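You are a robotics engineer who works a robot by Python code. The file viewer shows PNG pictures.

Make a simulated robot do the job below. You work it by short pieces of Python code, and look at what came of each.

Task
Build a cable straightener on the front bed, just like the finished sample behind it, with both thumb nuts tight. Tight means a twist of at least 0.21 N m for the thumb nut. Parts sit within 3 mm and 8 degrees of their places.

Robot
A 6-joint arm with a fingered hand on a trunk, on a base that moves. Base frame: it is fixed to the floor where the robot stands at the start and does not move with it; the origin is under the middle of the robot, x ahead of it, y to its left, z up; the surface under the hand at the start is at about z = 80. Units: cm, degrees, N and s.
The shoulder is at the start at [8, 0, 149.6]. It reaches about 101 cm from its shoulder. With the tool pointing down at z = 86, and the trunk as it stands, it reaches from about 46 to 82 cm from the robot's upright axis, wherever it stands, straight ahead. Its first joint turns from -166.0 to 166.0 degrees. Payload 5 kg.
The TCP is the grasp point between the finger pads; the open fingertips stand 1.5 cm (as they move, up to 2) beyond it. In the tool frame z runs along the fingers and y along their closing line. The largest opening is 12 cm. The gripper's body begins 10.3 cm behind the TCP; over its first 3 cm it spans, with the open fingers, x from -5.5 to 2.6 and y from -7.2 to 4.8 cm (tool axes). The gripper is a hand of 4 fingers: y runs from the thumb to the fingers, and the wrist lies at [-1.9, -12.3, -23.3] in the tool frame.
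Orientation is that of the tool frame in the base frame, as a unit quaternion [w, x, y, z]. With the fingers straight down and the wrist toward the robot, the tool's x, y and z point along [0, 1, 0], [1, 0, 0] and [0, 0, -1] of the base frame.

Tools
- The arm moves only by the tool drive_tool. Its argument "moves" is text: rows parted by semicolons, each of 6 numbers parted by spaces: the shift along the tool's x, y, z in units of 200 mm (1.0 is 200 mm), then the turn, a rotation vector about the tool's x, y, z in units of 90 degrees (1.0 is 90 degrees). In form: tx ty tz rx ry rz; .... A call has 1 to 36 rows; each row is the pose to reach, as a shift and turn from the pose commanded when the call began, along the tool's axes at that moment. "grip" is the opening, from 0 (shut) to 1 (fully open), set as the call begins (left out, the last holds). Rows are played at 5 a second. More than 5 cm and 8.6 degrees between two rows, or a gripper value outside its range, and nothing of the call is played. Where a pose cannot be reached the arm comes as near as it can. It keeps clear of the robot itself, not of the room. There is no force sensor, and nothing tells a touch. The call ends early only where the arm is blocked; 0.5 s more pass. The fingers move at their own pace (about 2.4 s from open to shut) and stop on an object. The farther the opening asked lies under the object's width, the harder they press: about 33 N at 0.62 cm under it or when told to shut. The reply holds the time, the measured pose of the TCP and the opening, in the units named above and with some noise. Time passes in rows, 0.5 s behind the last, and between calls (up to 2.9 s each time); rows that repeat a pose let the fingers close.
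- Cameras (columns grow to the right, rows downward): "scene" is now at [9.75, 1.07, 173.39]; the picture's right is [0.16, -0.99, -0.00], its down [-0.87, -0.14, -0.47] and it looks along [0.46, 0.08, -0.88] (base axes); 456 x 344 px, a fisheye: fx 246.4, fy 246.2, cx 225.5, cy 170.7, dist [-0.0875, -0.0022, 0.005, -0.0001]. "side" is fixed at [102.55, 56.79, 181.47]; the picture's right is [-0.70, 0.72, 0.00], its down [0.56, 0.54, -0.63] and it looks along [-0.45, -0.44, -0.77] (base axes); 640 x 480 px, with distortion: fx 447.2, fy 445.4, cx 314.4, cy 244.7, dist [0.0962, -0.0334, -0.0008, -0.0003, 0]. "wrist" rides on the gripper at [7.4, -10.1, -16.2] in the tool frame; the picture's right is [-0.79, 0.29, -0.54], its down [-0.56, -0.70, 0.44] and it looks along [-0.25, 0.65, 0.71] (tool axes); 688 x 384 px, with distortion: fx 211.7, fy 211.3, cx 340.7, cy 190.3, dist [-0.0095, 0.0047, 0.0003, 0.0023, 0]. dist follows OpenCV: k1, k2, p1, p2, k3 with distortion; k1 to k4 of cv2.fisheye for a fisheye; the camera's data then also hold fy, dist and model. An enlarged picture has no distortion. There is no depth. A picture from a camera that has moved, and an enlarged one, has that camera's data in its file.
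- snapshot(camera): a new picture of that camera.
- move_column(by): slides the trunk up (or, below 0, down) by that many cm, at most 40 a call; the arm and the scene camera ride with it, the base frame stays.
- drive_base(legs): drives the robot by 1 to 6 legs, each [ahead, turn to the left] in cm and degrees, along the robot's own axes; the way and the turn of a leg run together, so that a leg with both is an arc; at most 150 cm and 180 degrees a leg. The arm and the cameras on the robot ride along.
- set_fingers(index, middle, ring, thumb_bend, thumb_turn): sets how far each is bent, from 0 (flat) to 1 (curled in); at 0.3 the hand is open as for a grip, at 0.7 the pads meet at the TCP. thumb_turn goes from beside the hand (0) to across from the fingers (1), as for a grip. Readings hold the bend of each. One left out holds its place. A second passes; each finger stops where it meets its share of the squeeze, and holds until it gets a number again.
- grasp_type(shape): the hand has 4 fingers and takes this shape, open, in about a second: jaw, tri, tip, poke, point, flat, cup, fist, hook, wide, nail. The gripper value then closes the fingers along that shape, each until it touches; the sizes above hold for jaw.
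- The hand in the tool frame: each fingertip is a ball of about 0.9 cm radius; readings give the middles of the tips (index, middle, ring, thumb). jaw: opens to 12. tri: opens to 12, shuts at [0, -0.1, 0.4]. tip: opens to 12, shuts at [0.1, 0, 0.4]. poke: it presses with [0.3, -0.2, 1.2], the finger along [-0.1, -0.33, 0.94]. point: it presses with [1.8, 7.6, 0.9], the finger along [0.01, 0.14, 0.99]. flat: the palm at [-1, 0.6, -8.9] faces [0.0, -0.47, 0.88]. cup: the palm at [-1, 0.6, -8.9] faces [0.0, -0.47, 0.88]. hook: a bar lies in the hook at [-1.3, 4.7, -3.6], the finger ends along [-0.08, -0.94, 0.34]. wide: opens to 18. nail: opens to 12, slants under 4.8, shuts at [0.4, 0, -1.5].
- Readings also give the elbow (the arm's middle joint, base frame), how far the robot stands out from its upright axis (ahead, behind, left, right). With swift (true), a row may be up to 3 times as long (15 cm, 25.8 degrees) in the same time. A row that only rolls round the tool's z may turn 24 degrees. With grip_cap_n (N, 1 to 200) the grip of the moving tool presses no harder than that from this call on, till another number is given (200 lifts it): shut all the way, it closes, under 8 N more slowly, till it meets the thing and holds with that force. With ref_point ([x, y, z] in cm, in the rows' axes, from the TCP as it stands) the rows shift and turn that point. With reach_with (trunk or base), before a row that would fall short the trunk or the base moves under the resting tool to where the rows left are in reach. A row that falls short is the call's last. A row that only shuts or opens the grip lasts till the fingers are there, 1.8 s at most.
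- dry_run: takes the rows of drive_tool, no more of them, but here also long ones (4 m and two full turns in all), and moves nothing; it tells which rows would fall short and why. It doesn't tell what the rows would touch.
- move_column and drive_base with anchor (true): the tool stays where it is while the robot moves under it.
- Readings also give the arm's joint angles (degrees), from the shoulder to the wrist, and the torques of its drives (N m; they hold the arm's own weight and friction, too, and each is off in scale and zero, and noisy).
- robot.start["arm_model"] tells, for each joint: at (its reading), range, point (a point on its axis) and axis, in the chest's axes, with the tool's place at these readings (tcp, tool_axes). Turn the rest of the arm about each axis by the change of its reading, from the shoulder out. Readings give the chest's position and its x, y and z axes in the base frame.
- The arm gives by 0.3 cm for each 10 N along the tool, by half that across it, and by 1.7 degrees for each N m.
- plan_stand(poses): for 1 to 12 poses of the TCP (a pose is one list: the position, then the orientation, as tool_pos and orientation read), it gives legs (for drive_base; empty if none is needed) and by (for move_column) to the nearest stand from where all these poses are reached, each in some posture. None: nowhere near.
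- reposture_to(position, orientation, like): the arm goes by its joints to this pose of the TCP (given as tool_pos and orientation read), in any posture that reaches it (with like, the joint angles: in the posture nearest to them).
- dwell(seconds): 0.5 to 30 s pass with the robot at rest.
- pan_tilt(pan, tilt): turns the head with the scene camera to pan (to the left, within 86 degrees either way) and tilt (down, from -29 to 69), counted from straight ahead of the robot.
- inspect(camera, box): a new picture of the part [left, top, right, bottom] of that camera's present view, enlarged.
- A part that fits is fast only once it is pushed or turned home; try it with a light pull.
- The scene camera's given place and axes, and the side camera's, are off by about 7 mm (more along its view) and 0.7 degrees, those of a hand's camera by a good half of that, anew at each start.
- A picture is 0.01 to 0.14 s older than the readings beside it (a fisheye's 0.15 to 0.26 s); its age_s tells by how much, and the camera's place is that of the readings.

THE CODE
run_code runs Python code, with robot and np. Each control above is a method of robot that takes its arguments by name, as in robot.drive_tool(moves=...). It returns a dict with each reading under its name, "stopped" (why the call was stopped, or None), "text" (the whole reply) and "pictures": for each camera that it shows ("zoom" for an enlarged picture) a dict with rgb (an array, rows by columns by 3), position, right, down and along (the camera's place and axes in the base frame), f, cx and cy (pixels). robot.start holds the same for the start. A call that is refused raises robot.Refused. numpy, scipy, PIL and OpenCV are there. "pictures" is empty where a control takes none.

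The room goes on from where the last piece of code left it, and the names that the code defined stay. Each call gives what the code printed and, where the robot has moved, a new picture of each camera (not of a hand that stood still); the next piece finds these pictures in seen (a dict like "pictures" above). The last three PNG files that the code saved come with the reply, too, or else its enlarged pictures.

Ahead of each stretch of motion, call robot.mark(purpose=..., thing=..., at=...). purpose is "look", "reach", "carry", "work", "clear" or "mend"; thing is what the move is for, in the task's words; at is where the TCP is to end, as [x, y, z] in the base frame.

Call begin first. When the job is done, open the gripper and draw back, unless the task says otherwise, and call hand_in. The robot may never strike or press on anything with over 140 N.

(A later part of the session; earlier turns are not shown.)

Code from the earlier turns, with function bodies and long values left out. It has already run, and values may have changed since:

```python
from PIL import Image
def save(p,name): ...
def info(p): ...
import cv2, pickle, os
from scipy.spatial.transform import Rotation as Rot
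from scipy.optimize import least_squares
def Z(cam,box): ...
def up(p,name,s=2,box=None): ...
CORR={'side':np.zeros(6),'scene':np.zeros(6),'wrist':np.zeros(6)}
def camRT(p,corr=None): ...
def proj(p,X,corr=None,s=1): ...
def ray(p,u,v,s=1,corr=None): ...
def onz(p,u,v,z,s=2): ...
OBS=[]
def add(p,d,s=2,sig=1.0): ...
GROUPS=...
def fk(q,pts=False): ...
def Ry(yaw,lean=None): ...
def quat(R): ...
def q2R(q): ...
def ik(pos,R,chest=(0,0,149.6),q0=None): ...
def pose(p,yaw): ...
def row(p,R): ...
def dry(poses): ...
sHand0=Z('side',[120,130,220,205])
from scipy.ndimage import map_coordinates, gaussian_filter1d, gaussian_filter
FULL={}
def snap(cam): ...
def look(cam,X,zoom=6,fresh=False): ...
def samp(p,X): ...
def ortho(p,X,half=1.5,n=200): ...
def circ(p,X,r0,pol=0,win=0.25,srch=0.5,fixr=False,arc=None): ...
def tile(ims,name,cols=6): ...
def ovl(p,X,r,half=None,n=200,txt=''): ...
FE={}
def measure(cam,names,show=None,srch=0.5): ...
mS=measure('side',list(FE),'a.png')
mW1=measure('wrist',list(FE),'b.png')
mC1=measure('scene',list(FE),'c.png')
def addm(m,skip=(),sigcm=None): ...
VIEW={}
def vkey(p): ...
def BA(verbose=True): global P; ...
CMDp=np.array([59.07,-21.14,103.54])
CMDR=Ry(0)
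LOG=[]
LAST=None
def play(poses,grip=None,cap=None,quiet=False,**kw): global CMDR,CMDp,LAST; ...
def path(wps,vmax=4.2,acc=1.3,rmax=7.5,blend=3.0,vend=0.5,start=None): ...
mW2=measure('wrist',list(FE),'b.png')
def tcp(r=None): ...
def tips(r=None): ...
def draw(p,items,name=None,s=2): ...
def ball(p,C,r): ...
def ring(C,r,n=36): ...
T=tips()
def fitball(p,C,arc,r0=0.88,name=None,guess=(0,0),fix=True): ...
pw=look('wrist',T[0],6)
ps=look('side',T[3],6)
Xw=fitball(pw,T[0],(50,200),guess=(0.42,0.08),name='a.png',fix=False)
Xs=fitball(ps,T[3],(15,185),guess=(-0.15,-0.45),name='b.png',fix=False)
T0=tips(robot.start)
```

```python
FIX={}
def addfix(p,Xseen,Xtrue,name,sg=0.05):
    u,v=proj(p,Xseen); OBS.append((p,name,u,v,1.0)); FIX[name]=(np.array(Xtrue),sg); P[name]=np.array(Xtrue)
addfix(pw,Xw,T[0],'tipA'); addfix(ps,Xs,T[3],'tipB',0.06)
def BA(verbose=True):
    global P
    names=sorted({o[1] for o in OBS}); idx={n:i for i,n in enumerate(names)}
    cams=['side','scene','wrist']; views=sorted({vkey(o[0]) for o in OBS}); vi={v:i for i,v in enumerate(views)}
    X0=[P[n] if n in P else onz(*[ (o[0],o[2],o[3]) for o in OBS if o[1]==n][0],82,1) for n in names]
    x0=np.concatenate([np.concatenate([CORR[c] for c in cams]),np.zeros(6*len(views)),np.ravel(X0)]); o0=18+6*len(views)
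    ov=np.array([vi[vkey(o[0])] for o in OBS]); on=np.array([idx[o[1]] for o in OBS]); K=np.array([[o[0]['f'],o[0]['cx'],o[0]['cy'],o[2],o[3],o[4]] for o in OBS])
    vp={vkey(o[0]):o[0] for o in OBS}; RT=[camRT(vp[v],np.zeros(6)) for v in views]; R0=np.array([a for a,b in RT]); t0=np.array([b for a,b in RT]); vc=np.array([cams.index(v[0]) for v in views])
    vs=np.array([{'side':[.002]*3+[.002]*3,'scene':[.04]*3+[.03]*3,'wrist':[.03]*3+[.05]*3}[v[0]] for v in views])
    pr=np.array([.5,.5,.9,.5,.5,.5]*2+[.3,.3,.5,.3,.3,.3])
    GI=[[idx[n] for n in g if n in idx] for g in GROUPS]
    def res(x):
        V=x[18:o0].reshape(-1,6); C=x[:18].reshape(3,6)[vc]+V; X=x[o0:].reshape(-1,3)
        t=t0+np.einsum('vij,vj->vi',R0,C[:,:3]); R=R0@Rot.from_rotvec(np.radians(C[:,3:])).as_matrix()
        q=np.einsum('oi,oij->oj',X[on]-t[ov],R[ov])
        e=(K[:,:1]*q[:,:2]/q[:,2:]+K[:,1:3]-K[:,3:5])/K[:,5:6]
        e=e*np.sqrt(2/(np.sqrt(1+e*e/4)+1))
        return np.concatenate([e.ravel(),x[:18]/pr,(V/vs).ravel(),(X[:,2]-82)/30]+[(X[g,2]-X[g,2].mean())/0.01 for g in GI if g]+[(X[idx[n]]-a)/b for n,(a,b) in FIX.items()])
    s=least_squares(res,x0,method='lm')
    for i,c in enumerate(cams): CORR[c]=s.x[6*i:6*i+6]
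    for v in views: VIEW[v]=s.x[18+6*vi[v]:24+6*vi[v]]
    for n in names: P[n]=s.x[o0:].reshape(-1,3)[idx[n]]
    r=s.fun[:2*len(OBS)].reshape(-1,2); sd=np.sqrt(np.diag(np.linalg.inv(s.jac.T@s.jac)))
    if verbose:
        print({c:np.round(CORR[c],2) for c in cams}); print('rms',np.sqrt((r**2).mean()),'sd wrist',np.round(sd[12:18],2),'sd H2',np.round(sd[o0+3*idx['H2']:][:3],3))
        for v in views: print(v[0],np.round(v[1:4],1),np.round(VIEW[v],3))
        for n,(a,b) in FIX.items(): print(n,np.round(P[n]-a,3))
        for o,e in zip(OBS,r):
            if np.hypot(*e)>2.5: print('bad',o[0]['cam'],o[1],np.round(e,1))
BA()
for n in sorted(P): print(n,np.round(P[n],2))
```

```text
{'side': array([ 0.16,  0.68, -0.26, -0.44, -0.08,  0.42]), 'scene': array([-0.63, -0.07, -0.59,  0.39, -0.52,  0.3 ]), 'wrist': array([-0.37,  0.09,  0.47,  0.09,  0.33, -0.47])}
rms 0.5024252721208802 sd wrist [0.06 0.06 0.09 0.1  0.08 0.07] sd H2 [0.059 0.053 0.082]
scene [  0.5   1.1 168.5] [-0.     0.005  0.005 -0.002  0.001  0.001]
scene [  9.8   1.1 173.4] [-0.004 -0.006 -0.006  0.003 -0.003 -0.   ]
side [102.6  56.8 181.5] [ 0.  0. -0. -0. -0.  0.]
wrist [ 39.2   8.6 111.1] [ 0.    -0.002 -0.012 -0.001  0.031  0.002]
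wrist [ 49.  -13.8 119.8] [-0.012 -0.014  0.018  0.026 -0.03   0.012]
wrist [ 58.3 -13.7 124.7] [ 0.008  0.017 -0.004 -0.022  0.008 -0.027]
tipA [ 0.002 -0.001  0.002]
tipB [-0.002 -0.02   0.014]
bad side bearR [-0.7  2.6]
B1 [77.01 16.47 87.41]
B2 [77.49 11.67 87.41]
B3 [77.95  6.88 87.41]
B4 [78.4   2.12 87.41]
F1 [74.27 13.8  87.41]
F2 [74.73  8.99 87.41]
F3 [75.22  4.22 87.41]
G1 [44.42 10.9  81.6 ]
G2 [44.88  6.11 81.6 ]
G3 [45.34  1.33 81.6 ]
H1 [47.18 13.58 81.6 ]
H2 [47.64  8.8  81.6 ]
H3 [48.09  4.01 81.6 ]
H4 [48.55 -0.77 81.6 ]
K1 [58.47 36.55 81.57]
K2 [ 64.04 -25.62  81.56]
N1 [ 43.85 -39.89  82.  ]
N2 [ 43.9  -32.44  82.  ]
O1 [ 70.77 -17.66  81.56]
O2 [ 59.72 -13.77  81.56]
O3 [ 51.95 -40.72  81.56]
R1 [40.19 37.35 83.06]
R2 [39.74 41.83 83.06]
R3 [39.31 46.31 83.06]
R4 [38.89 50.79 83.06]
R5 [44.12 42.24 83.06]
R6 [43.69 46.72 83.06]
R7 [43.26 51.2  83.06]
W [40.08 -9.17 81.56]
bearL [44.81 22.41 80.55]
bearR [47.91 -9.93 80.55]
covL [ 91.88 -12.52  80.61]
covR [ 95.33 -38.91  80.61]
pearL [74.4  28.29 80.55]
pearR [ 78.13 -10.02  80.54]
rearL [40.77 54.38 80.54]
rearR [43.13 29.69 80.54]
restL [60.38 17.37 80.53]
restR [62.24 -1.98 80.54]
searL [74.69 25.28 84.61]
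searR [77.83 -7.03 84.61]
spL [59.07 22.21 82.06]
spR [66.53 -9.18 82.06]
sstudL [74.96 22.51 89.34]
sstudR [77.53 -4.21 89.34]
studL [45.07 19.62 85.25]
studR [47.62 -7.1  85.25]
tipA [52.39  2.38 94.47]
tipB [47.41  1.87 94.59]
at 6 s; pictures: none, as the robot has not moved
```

```python
CH=np.array([-9.31,-0.11,144.6])
for nm,yw in [('R1',10),('R4',10),('R7',10),('H4',-20),('H1',-20),('G3',-20),('G1',-20)]:
    q,e,el=ik([*P[nm][:2],83],Ry(yw),CH); print(nm,np.round(q),round(e,2),np.round(el-[CH[0],0,0]))
YR=10
def tcp_for(X,R,off): return np.array(X,float)-R@np.array(off,float)
robot.mark(purpose='reach',thing='first pin in the rack',at=[40.2,37.4,83.0])
g=tcp_for(P['R1']+[0,0,-0.5],Ry(YR),[0.05,-0.05,0.42])
play(path([(g+[0.5,-3,9],Ry(YR)),(g+[0,0,3.0],Ry(YR))],blend=5),grip=0.18)
for n in ['R1','R2','R3','R4','R5','R6','R7']: FE[n]=(0.28,1)
mS2=measure('side',['R1','R2','R3','R4','R5','R6','R7'],'a.png',srch=0.15)
mW3=measure('wrist',['R1','R2','R3','R4','R5','R6','R7','rearL','rearR','K1'],'b.png',srch=0.2)
p=look('wrist',P['R1']+[0,0,1],4); up(p,'c.png')
```

```text
R1 [-48.  10.   0.  89. -23. -70.  41.] 0.0 [ 15.   8. 105.]
R4 [-59.  25.   0.  66. -29. -68.  54.] 0.0 [ 19.  18. 109.]
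R7 [-55.  30.   0.  58. -29. -63.  53.] 0.0 [ 22.  19. 111.]
H4 [ -3.  -0.   0. 101. -15. -66.  24.] 0.0 [ 12.   0. 104.]
H1 [-24.   2.   0.  98. -26. -73.  45.] 0.0 [ 13.   2. 104.]
G3 [ -6.  -5.   0. 105. -17. -68.  28.] 0.0 [  9.  -0. 104.]
G1 [-22.  -3.   0. 103. -25. -73.  43.] 0.0 [ 10.   1. 104.]
t 9.0 pos [39.99, 37.46, 86.05] err [-0.26  0.15  0.07] rot [-0.09  0.07 -0.02] open 1.92 tips [0.12, 2.04, 0.52] [0.0, -2.04, 0.36] tq [0.64, 15.98, -0.92, 10.29, -0.6, 1.28, 0.08]
side R1 [-0.02   0.082] 0.3 0.008
side R2 [-0.027 -0.021] 0.309 0.012
side R3 [-0.037 -0.031] 0.31 0.009
side R4 [0.014 0.016] 0.267 0.009
side R5 [-0.036 -0.021] 0.314 0.012
side R6 [0.014 0.015] 0.265 0.007
side R7 [-0.033 -0.014] 0.314 0.012
wrist R1 [ 0.102 -0.196] 0.303 0.004
wrist R2 [ 0.122 -0.146] 0.303 0.01
wrist R3 [ 0.137 -0.118] 0.303 0.011
wrist R4 [ 0.131 -0.103] 0.309 0.011
wrist R5 [ 0.16  -0.139] 0.313 0.009
wrist R6 [ 0.159 -0.11 ] 0.312 0.011
wrist R7 [ 0.171 -0.084] 0.308 0.011
wrist rearL [ 0.104 -0.068] 0.466 0.01
wrist rearR [-0.13   0.242] 0.414 0.031
wrist K1 [ 0.286 -0.187] 1.438 0.015
at 9 s; pictures: scene, wrist, side, a.png, b.png, c.png
```

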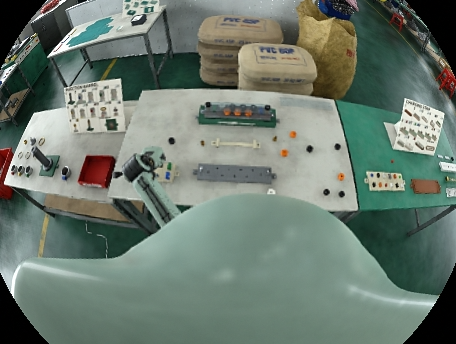

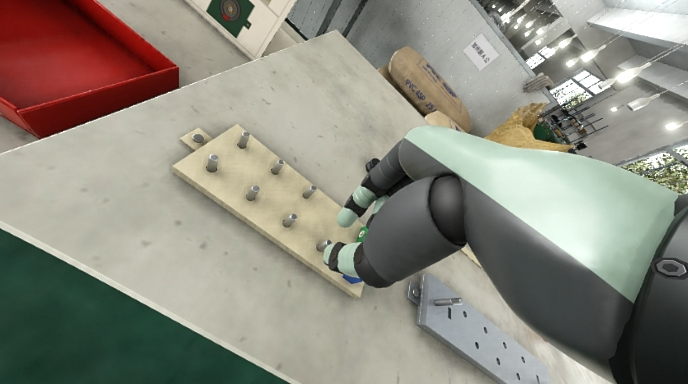

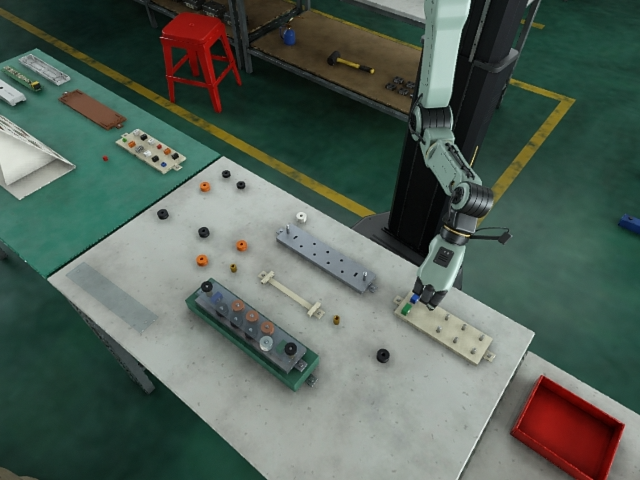

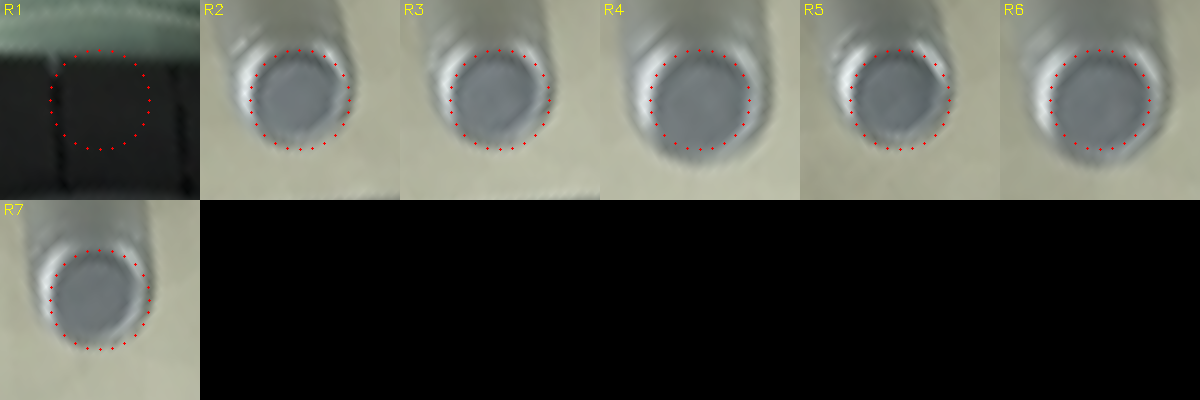

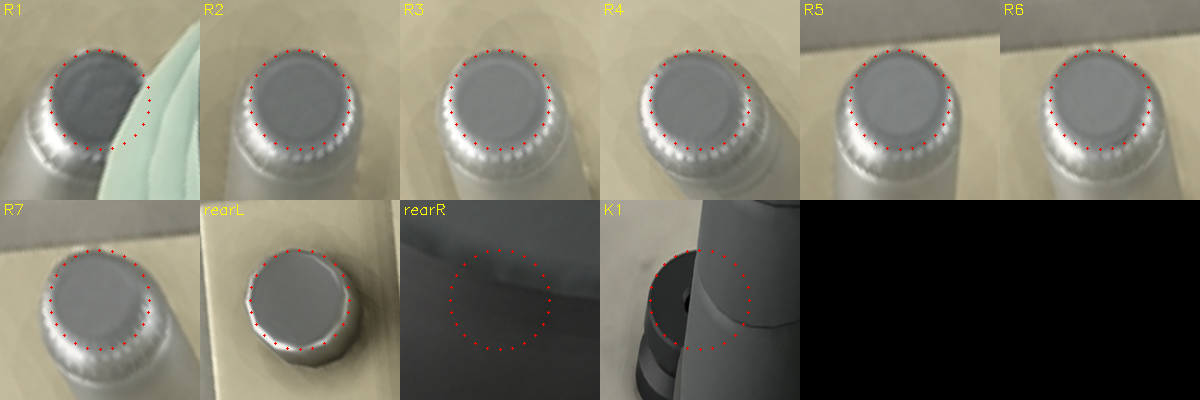

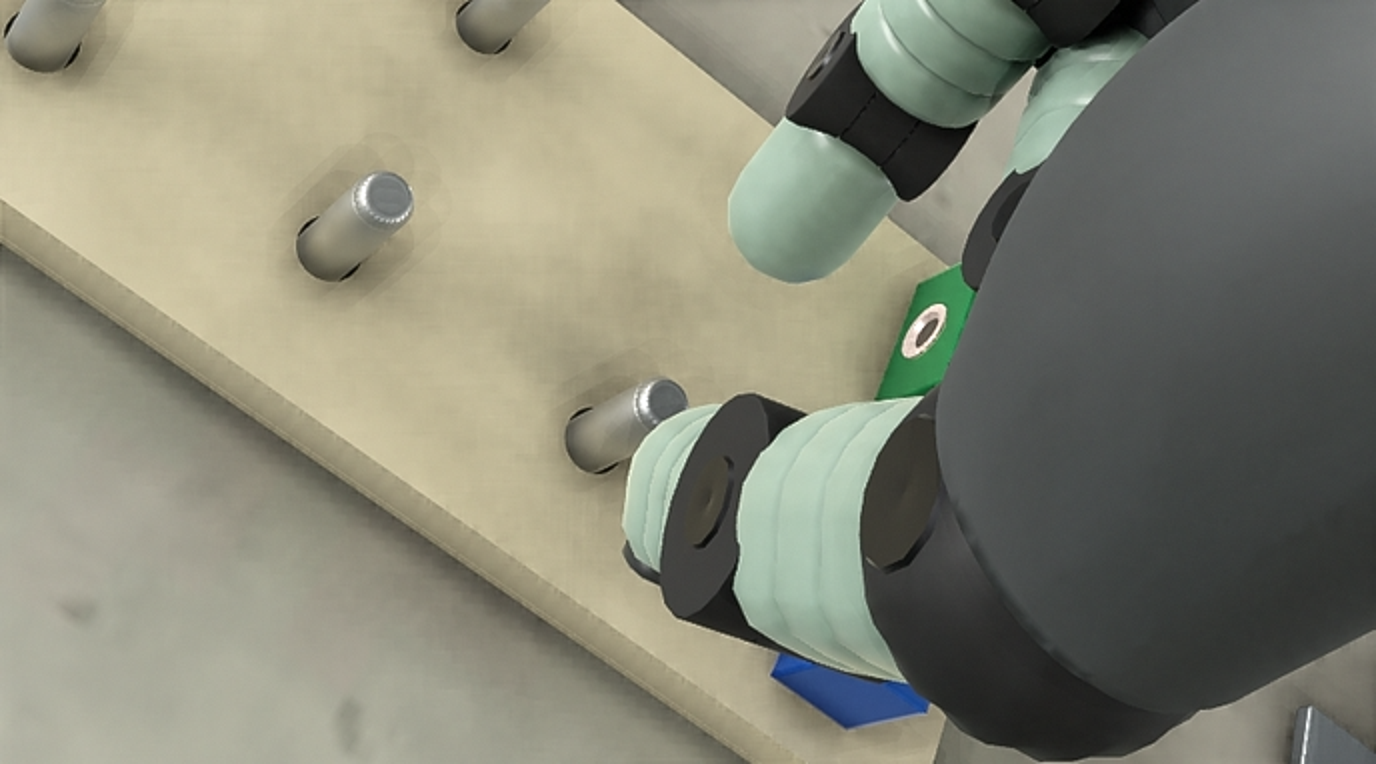

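```python
print(LAST['text']); print(info(mW3['R2'][0]))
p=snap('wrist'); print(info(p))
mW3b=measure('wrist',['R1','R2','R3','R4','R5','R6','R7','rearL','H1','H2','H3','H4','G1','G2','G3'],'b.png',srch=0.4)
print(info(seen['wrist']))
```

```text
time_s: 9.0
tool_pos: [39.99, 37.46, 86.05]
orientation: [0.0, 0.643, 0.766, -0.001]
opening: 1.92
shape: tip
bend: [0.62, 0.93, 0.95, 0.64, 1.0]
fingertips: [[0.12, 2.04, 0.52], [-1.06, -0.39, -5.52], [-3.27, -0.75, -6.53], [0.0, -2.04, 0.36]]
joint angles: [-48.5, 9.6, 0.0, 93.9, -22.8, -74.3, 38.9]
joint torques: [0.64, 15.98, -0.92, 10.29, -0.6, 1.28, 0.08]
elbow: [5.91, 8.19, 105.0]
joints allow a turn about the tool's z of: [120.0, -160.0]
trunk travel left (down, up): [-72.5, 11.5]
robot x, y, heading: [-9.18, 0.19, -0.1]
stands out: [54.7, 29.6, 44.4, 33.8]
chest position: [-9.32, -0.11, 144.6]
chest axes: [[1.0, 0.0, 0.0], [0.0, 1.0, -0.0001], [0.0, 0.0001, 1.0]]
head pan, tilt: [9.2, 61.9]
{'position': [28.8, 42.87, 102.25], 'right': [0.4212, -0.7272, 0.5421], 'down': [-0.5935, -0.6729, -0.4414], 'along': [0.6858, -0.1357, -0.715], 'f': 1256.0, 'cx': 634.7, 'cy': 37.4, 'age_s': 0.128, 'cam': 'wrist'}
{'position': [28.8, 42.87, 102.25], 'right': [0.4212, -0.7272, 0.5421], 'down': [-0.5935, -0.6729, -0.4414], 'along': [0.6858, -0.1357, -0.715], 'f': 211.7, 'cx': 340.7, 'cy': 190.3, 'fy': 211.3, 'dist': [-0.0095, 0.0047, 0.0003, 0.0023, 0.0], 'model': 'radial', 'age_s': 0.128, 'cam': 'wrist'}
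wrist R1 [ 0.103 -0.195] 0.302 0.004
wrist R2 [ 0.122 -0.146] 0.302 0.008
wrist R3 [ 0.137 -0.119] 0.302 0.011
wrist R4 [ 0.133 -0.107] 0.308 0.01
wrist R5 [ 0.16  -0.139] 0.313 0.009
wrist R6 [ 0.159 -0.111] 0.312 0.011
wrist R7 [ 0.171 -0.082] 0.307 0.012
wrist rearL [ 0.103 -0.069] 0.465 0.01
wrist H1 [ 0.106 -0.37 ] 0.418 0.0
wrist H2 [ 0.103 -0.407] 0.416 0.001
wrist H3 [ 0.106 -0.446] 0.418 0.0
wrist H4 [ 0.106 -0.478] 0.417 0.003
wrist G1 [ 0.089 -0.388] 0.419 0.0
wrist G2 [ 0.084 -0.431] 0.419 0.003
wrist G3 [ 0.068 -0.465] 0.419 0.003
{'position': [28.8, 42.87, 102.25], 'right': [0.4212, -0.7272, 0.5421], 'down': [-0.5935, -0.6729, -0.4414], 'along': [0.6858, -0.1357, -0.715], 'f': 211.7, 'cx': 340.7, 'cy': 190.3, 'fy': 211.3, 'dist': [-0.0095, 0.0047, 0.0003, 0.0023, 0.0], 'model': 'radial', 'age_s': 0.128}
at 9 s; pictures: b.png
```

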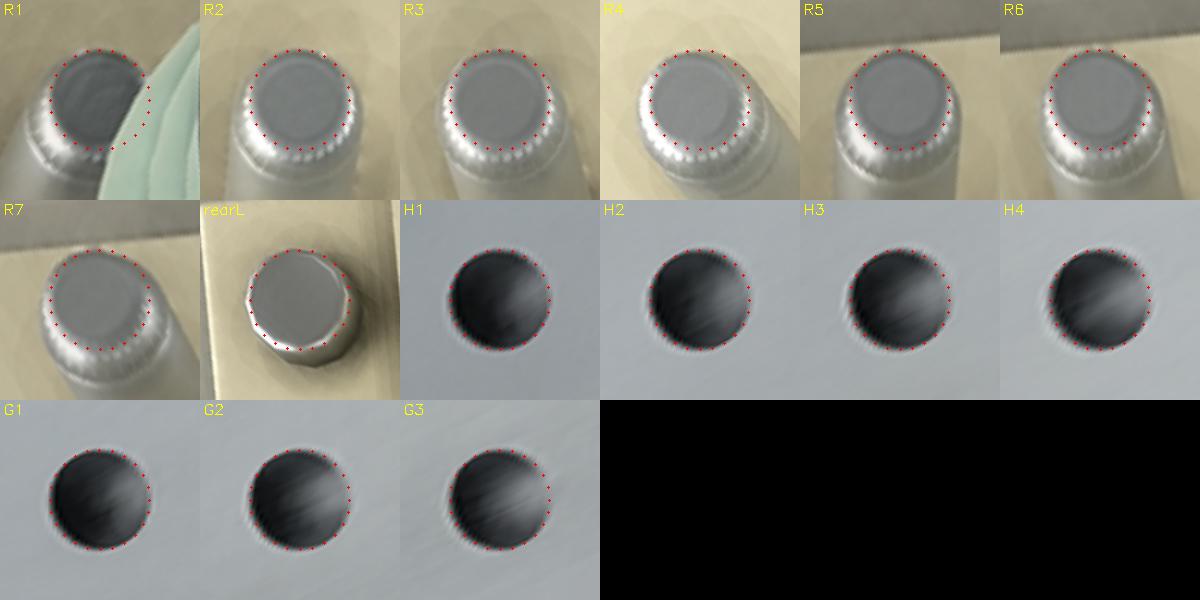

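```python
addm(mW3b,skip=('R1',),sigcm=0.015); addm(mS2,skip=('R1',),sigcm=0.03)
BA()
for n in ['H1','H4','G1','R1','R2','R4','R7','rearL','O1']: print(n,np.round(P[n],2))
for c,R,r in LOG:
    q=r['joint angles']; p,Rm=fk(q); print(np.round(p+np.array(r['chest position'])-r['tool_pos'],2), np.round(np.degrees(Rot.from_matrix(Rm@q2R(r['orientation']).T).as_rotvec()),2))
```

```text
{'side': array([ 0.17,  0.66,  0.  , -0.44, -0.09,  0.4 ]), 'scene': array([-0.58, -0.12, -0.39,  0.37, -0.54,  0.3 ]), 'wrist': array([-0.38,  0.1 ,  0.53,  0.11,  0.25, -0.49])}
rms 0.5106517346988935 sd wrist [0.05 0.06 0.09 0.08 0.05 0.04] sd H2 [0.057 0.052 0.078]
scene [  0.5   1.1 168.5] [ 0.002  0.003  0.003  0.002  0.002 -0.005]
scene [  9.8   1.1 173.4] [-0.006 -0.004 -0.003 -0.001 -0.004  0.006]
side [102.6  56.8 181.5] [ 0.  0.  0. -0. -0.  0.]
wrist [ 28.8  42.9 102.2] [-0.022  0.011  0.027  0.025 -0.044 -0.033]
wrist [ 39.2   8.6 111.1] [ 0.031 -0.003 -0.025 -0.007  0.074  0.009]
wrist [ 49.  -13.8 119.8] [-0.016 -0.026  0.008  0.018 -0.02   0.032]
wrist [ 58.3 -13.7 124.7] [ 0.003  0.019 -0.008 -0.033 -0.004 -0.021]
tipA [ 0.001 -0.002  0.001]
tipB [-0.004 -0.022  0.017]
bad side bearR [-0.7  2.6]
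H1 [47.17 13.55 81.65]
H4 [48.55 -0.76 81.65]
G1 [44.42 10.88 81.65]
R1 [40.21 37.27 83.14]
R2 [39.76 41.73 83.14]
R4 [38.92 50.66 83.14]
R7 [43.27 51.08 83.15]
rearL [40.77 54.27 80.59]
O1 [ 70.72 -17.6   81.6 ]
[-0.11 -0.07  0.05] [-0.   -0.1   0.11]
[-0.08 -0.14 -0.08] [0.07 0.03 0.08]
at 9 s; pictures: none, as the robot has not moved
```

```python
POFF=np.array([0.07,0.03,0.44])
g=tcp_for(P['R1']+[0,0,-0.55],Ry(YR),POFF)
play(path([(g,Ry(YR))],vend=0.3,acc=0.8))
T=tips()
p=look('wrist',P['R1'],6); draw(p,[(ball(p,T[0],.9),(255,0,0)),(ring(P['R1'],.3),(255,0,0))],'a.png')
p=look('side',P['R1'],6); up(p,'b.png')
print(T[[0,3]],P['R1'])
```

```text
t 10.3 pos [40.29, 37.31, 82.93] err [ 0.09  0.11 -0.1 ] rot [ 0.07  0.09 -0.02] open 1.92 tips [0.12, 2.04, 0.52] [0.0, -2.04, 0.36] tq [1.23, 15.35, -0.88, 10.84, -0.58, 1.24, -0.02]
[[42.27755224 37.78232886 82.40756194]
 [38.28030744 36.95698736 82.57262362]] [40.21430806 37.2744399  83.14107812]
at 10 s; pictures: scene, wrist, side, a.png, b.png
```

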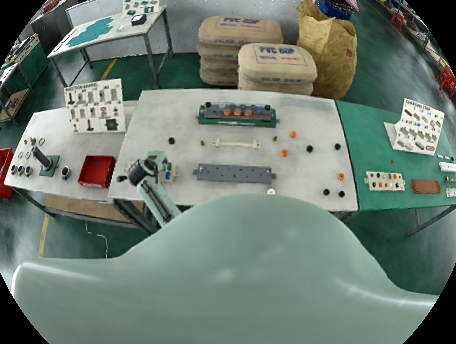

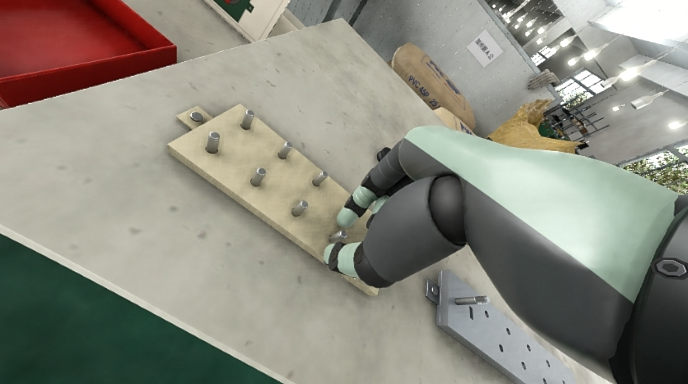

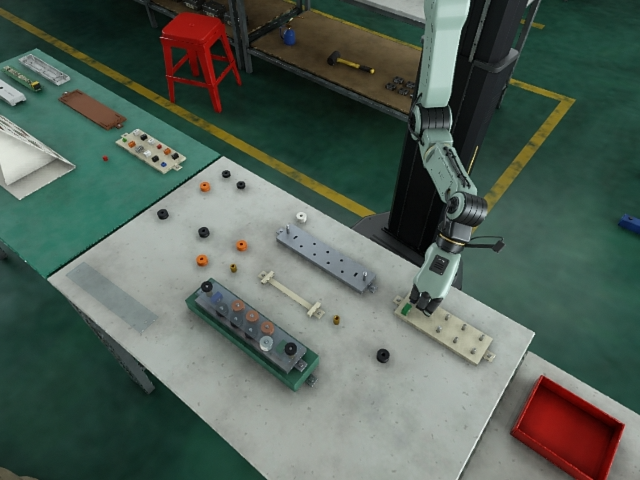

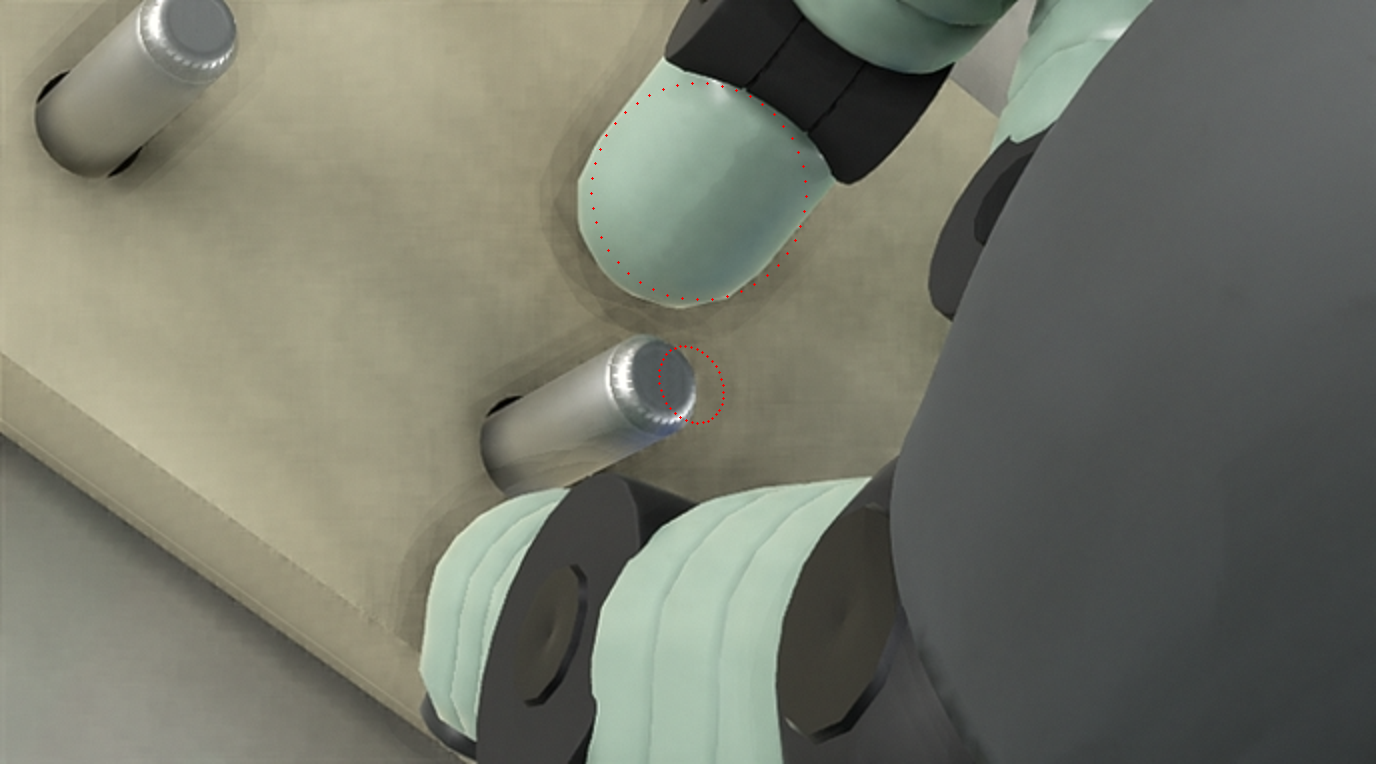

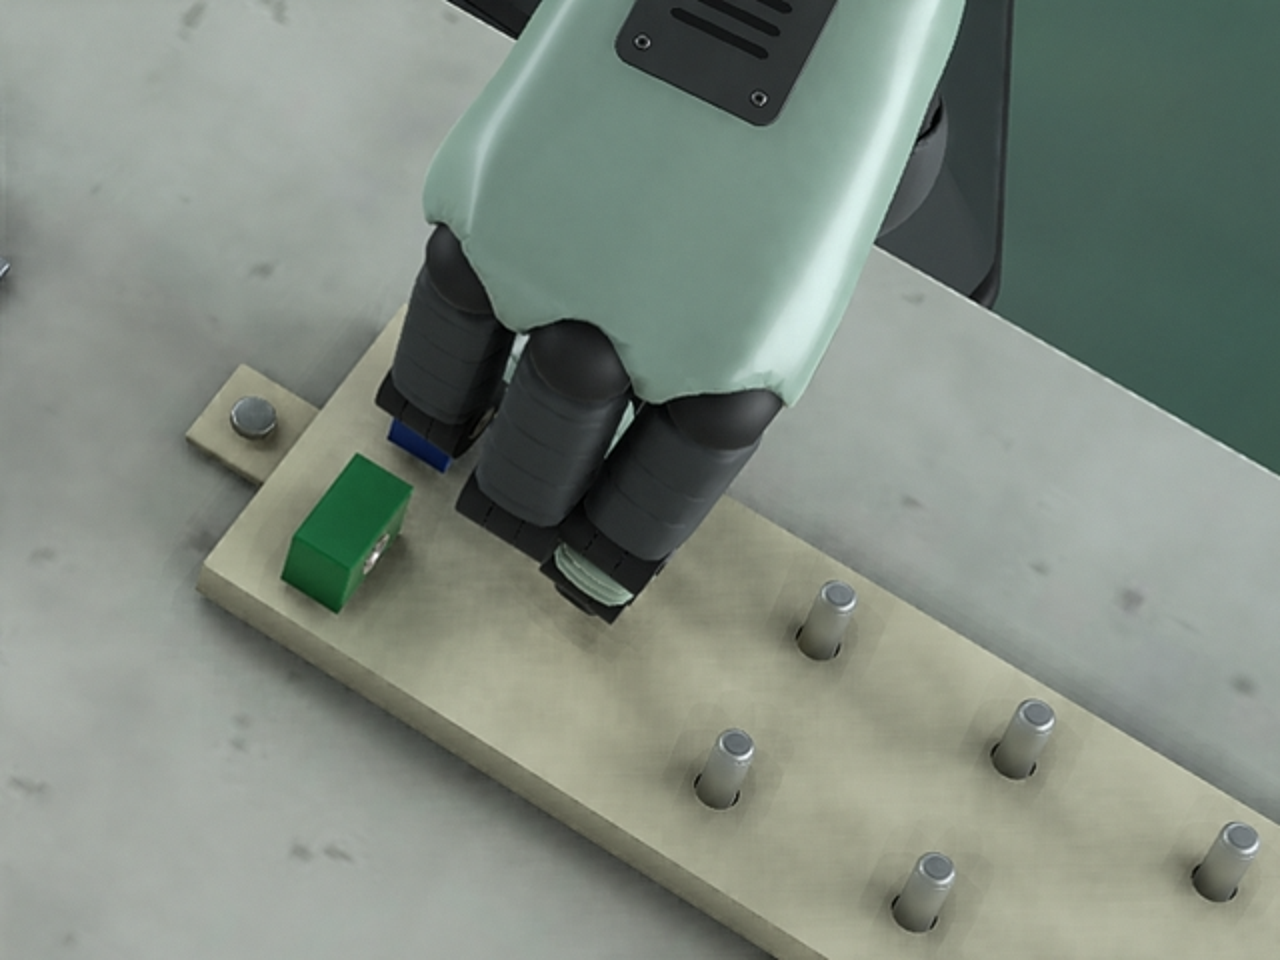

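```python
def camtool(p,r):
    tp,R=tcp(r); Rc,t=camRT(p,np.zeros(6)); return R.T@(t-tp), np.degrees(Rot.from_matrix(R.T@Rc).as_rotvec())
pp=dict(robot.start['pictures']['wrist']); print(camtool(pp,robot.start))
print(camtool(mW2['H1'][0],LOG[0][2])); print(camtool(mW3b['H1'][0],LOG[1][2])); p=snap('wrist'); print(camtool(p,LOG[2][2]),p['age_s'])
mW4=measure('wrist',['R1','R2','R3','R4','R5','R6','R7','rearL','H1','H2','H3','H4','G1','G2','G3'],None,srch=0.5)
print(LAST['text'])
p=look('wrist',P['R1'],6); X=fitball(p,T[0],(50,200),guess=(-0.1,0.05),name='a.png',fix=False)
```

```text
(array([  7.36717383, -10.07282617, -16.13620534]), array([-34.74304675,  48.13822486, 140.50325607]))
(array([  7.36766712, -10.17883416, -16.1743042 ]), array([-34.78791992,  48.15292819, 140.41502511]))
(array([  7.24625175, -10.1081511 , -16.19386664]), array([-34.79694435,  48.09783202, 140.60023396]))
(array([  7.40449229, -10.2262122 , -15.99554244]), array([-34.85138668,  48.08124658, 140.48030672])) 0.128
wrist R1 [-0.139  0.234] 0.291 0.007
wrist R2 [-0.121  0.197] 0.301 0.006
wrist R3 [-0.123  0.139] 0.304 0.011
wrist R4 [-0.13   0.084] 0.298 0.011
wrist R5 [-0.575  0.06 ] 0.236 0.02
wrist R6 [-0.171  0.139] 0.307 0.009
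wrist R7 [-0.169  0.087] 0.302 0.011
wrist rearL [-0.124  0.079] 0.462 0.01
wrist H1 [-0.144  0.408] 0.411 0.0
wrist H2 [-0.143  0.437] 0.411 0.001
wrist H3 [-0.146  0.462] 0.411 0.005
wrist H4 [-0.138  0.48 ] 0.411 0.003
wrist G1 [-0.123  0.413] 0.412 0.0
wrist G2 [-0.123  0.441] 0.412 0.001
time_s: 10.3
tool_pos: [40.29, 37.31, 82.93]
orientation: [-0.001, 0.643, 0.766, 0.0]
opening: 1.92
shape: tip
bend: [0.62, 0.93, 0.95, 0.64, 1.0]
fingertips: [[0.12, 2.04, 0.52], [-1.06, -0.39, -5.52], [-3.27, -0.75, -6.53], [0.0, -2.04, 0.36]]
joint angles: [-48.1, 9.2, 0.0, 89.2, -23.3, -69.4, 40.7]
joint torques: [1.23, 15.35, -0.88, 10.84, -0.58, 1.24, -0.02]
elbow: [5.59, 7.71, 105.25]
joints allow a turn about the tool's z of: [100.0, -150.0]
trunk travel left (down, up): [-72.5, 11.5]
robot x, y, heading: [-9.18, 0.19, -0.1]
stands out: [54.9, 29.6, 44.1, 33.8]
chest position: [-9.3, -0.11, 144.59]
chest axes: [[1.0, 0.0, 0.0], [0.0, 1.0, -0.0001], [0.0, 0.0001, 1.0]]
head pan, tilt: [9.2, 61.9]
ball [-0.152  0.094] 0.869 0.005
at 10 s; pictures: a.png
```

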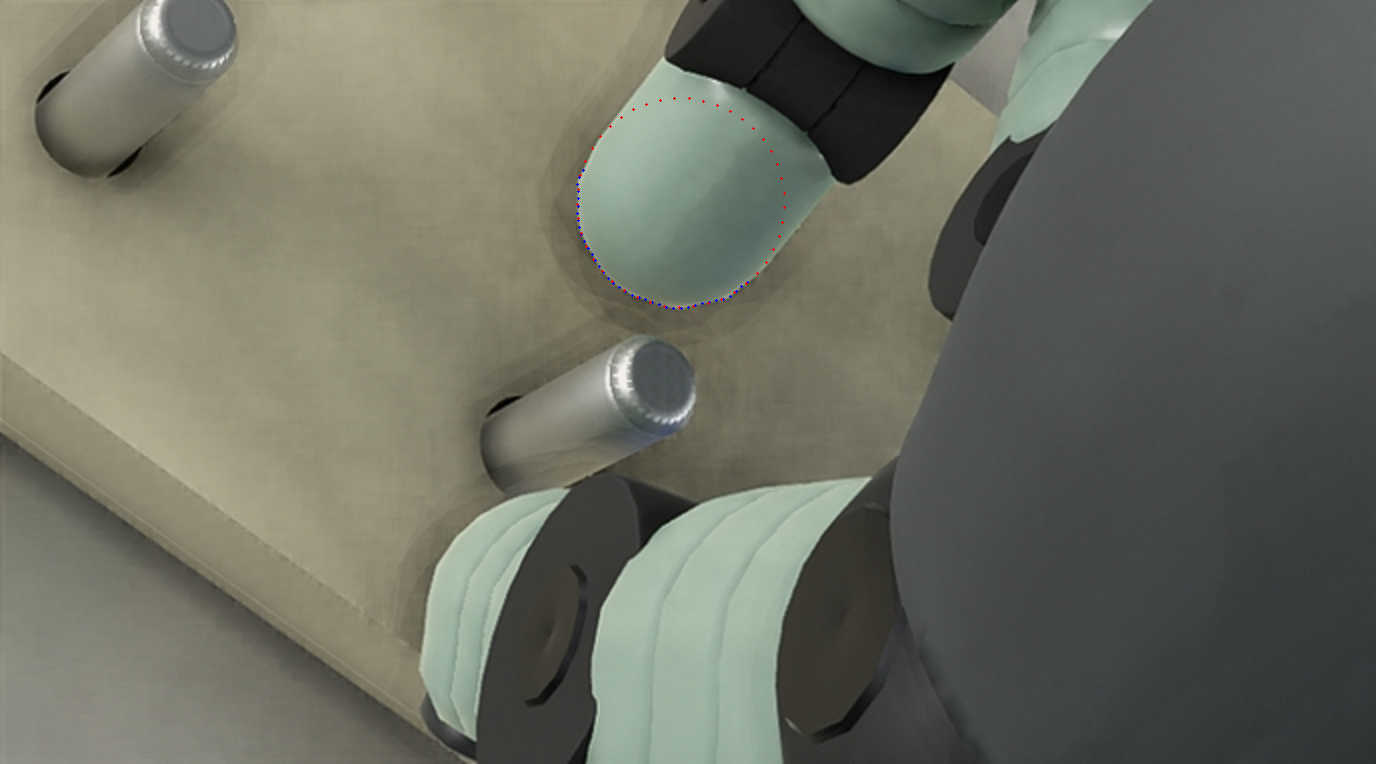

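```python
play([(CMDp,CMDR)],grip=0,cap=20)
T=tips()
p=snap('wrist'); print(camtool(p,LAST),p['age_s'], np.array(p['position'])-(CMDp+CMDR@[7.36,-10.14,-16.15]))
mW5=measure('wrist',['R1','R2','R3','R4','R6','R7','rearL','H1','H2','H3','G1','G2'],None,srch=0.3)
p=look('wrist',P['R1'],6); draw(p,[(ball(p,T[0],.9),(255,0,0)),(ring(P['R1'],.3),(255,0,0))],'a.png')
```

```text
t 11.8 pos [40.3, 37.29, 82.94] err [ 0.1   0.09 -0.09] rot [ 0.07  0.09 -0.02] open 0.15 tips [0.12, 0.91, 0.53] [-0.08, -1.09, 0.25] tq [1.32, 15.26, -0.6, 10.94, -0.52, 1.16, 0.22]
(array([  7.39637627, -10.23779365, -15.99553998]), array([-34.8540216 ,  48.10548544, 140.49678098])) 0.129 [ 0.02708201  0.09231355 -0.22107812]
wrist R1 [ 0.115 -0.064] 0.252 0.015
wrist R2 [-0.132  0.171] 0.3 0.006
wrist R3 [-0.136  0.114] 0.3 0.012
wrist R4 [-0.14   0.054] 0.299 0.011
wrist R6 [-0.184  0.121] 0.303 0.011
wrist R7 [-0.181  0.057] 0.302 0.012
wrist rearL [-0.126  0.046] 0.461 0.008
wrist H1 [-0.15   0.378] 0.411 0.0
wrist H2 [-0.146  0.402] 0.412 0.001
wrist H3 [-0.149  0.431] 0.411 0.004
wrist G1 [-0.128  0.382] 0.412 0.0
wrist G2 [-0.129  0.406] 0.412 0.002
at 12 s; pictures: scene, wrist, side, a.png
```

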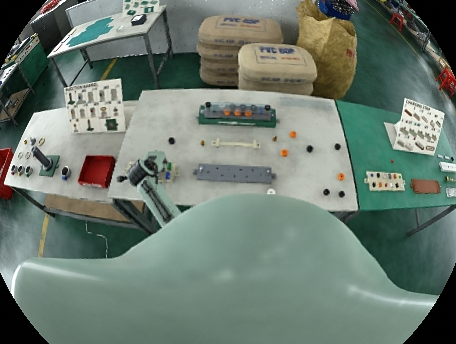

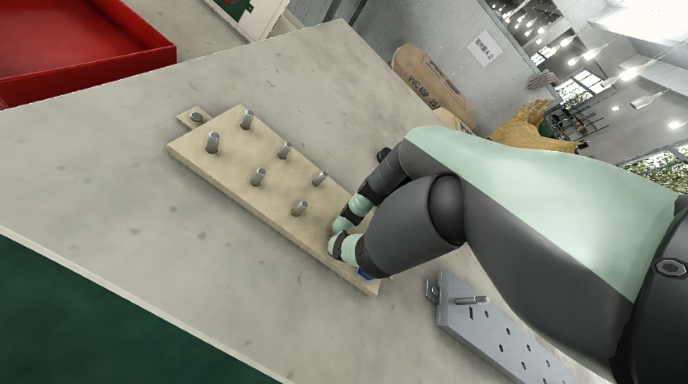

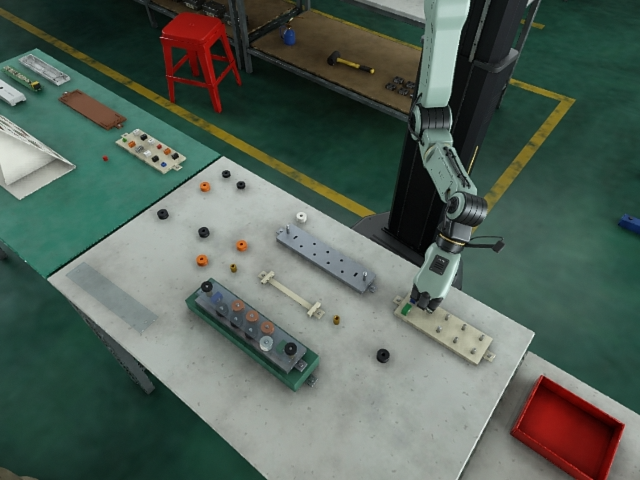

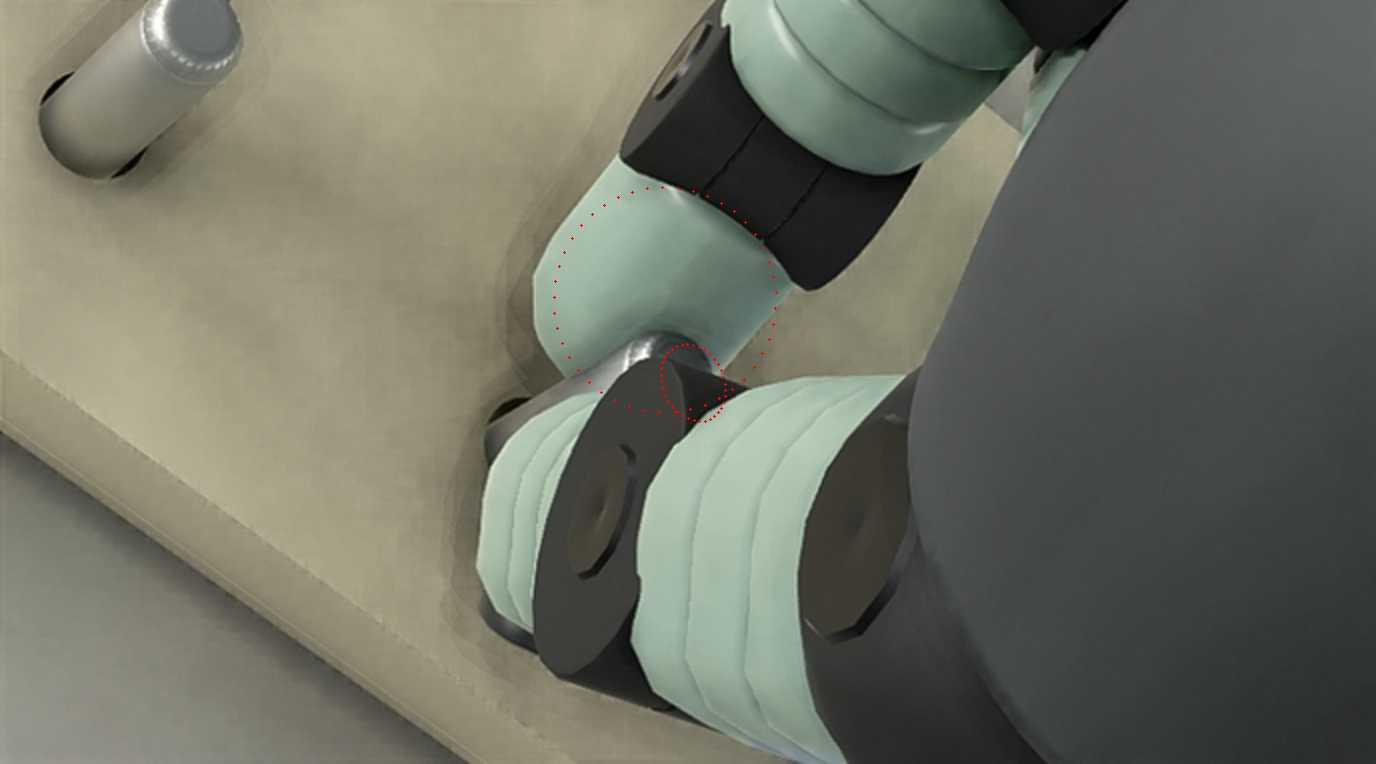

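```python
print(LAST['text'])
robot.mark(purpose='carry',thing='first pin to its hole in the front bed',at=[48.5,-0.8,83.3])
play(path([(CMDp+[0,0,3.5],CMDR)],vend=0.3,acc=0.6))
T=tips()
p=look('wrist',tcp()[0]+[0,0,-1],6); draw(p,[(ball(p,T[0],.9),(255,0,0))],'a.png')
p=look('side',tcp()[0]+[0,0,-1],6); up(p,'b.png')
```

```text
time_s: 11.8
tool_pos: [40.3, 37.29, 82.94]
orientation: [-0.001, 0.643, 0.766, 0.0]
opening: 0.15
shape: tip
bend: [0.68, 0.97, 0.98, 0.69, 1.0]
fingertips: [[0.12, 0.91, 0.53], [-1.12, -0.52, -6.33], [-3.28, -0.78, -7.15], [-0.08, -1.09, 0.25]]
joint angles: [-48.1, 9.2, 0.0, 89.2, -23.3, -69.4, 40.7]
joint torques: [1.32, 15.26, -0.6, 10.94, -0.52, 1.16, 0.22]
elbow: [5.59, 7.71, 105.25]
joints allow a turn about the tool's z of: [100.0, -150.0]
trunk travel left (down, up): [-72.5, 11.5]
robot x, y, heading: [-9.18, 0.19, -0.1]
stands out: [54.9, 29.6, 44.1, 33.8]
chest position: [-9.3, -0.11, 144.59]
chest axes: [[1.0, -0.0001, 0.0], [0.0001, 1.0, -0.0001], [0.0, 0.0001, 1.0]]
head pan, tilt: [9.2, 61.9]
t 12.9 pos [40.34, 37.33, 86.54] err [0.14 0.13 0.01] rot [ 0.07  0.09 -0.02] open 0.14 tips [0.12, 0.91, 0.53] [-0.08, -1.09, 0.25] tq [0.34, 15.8, -0.91, 11.01, -0.6, 1.36, 0.07]
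at 13 s; pictures: scene, wrist, side, a.png, b.png
```

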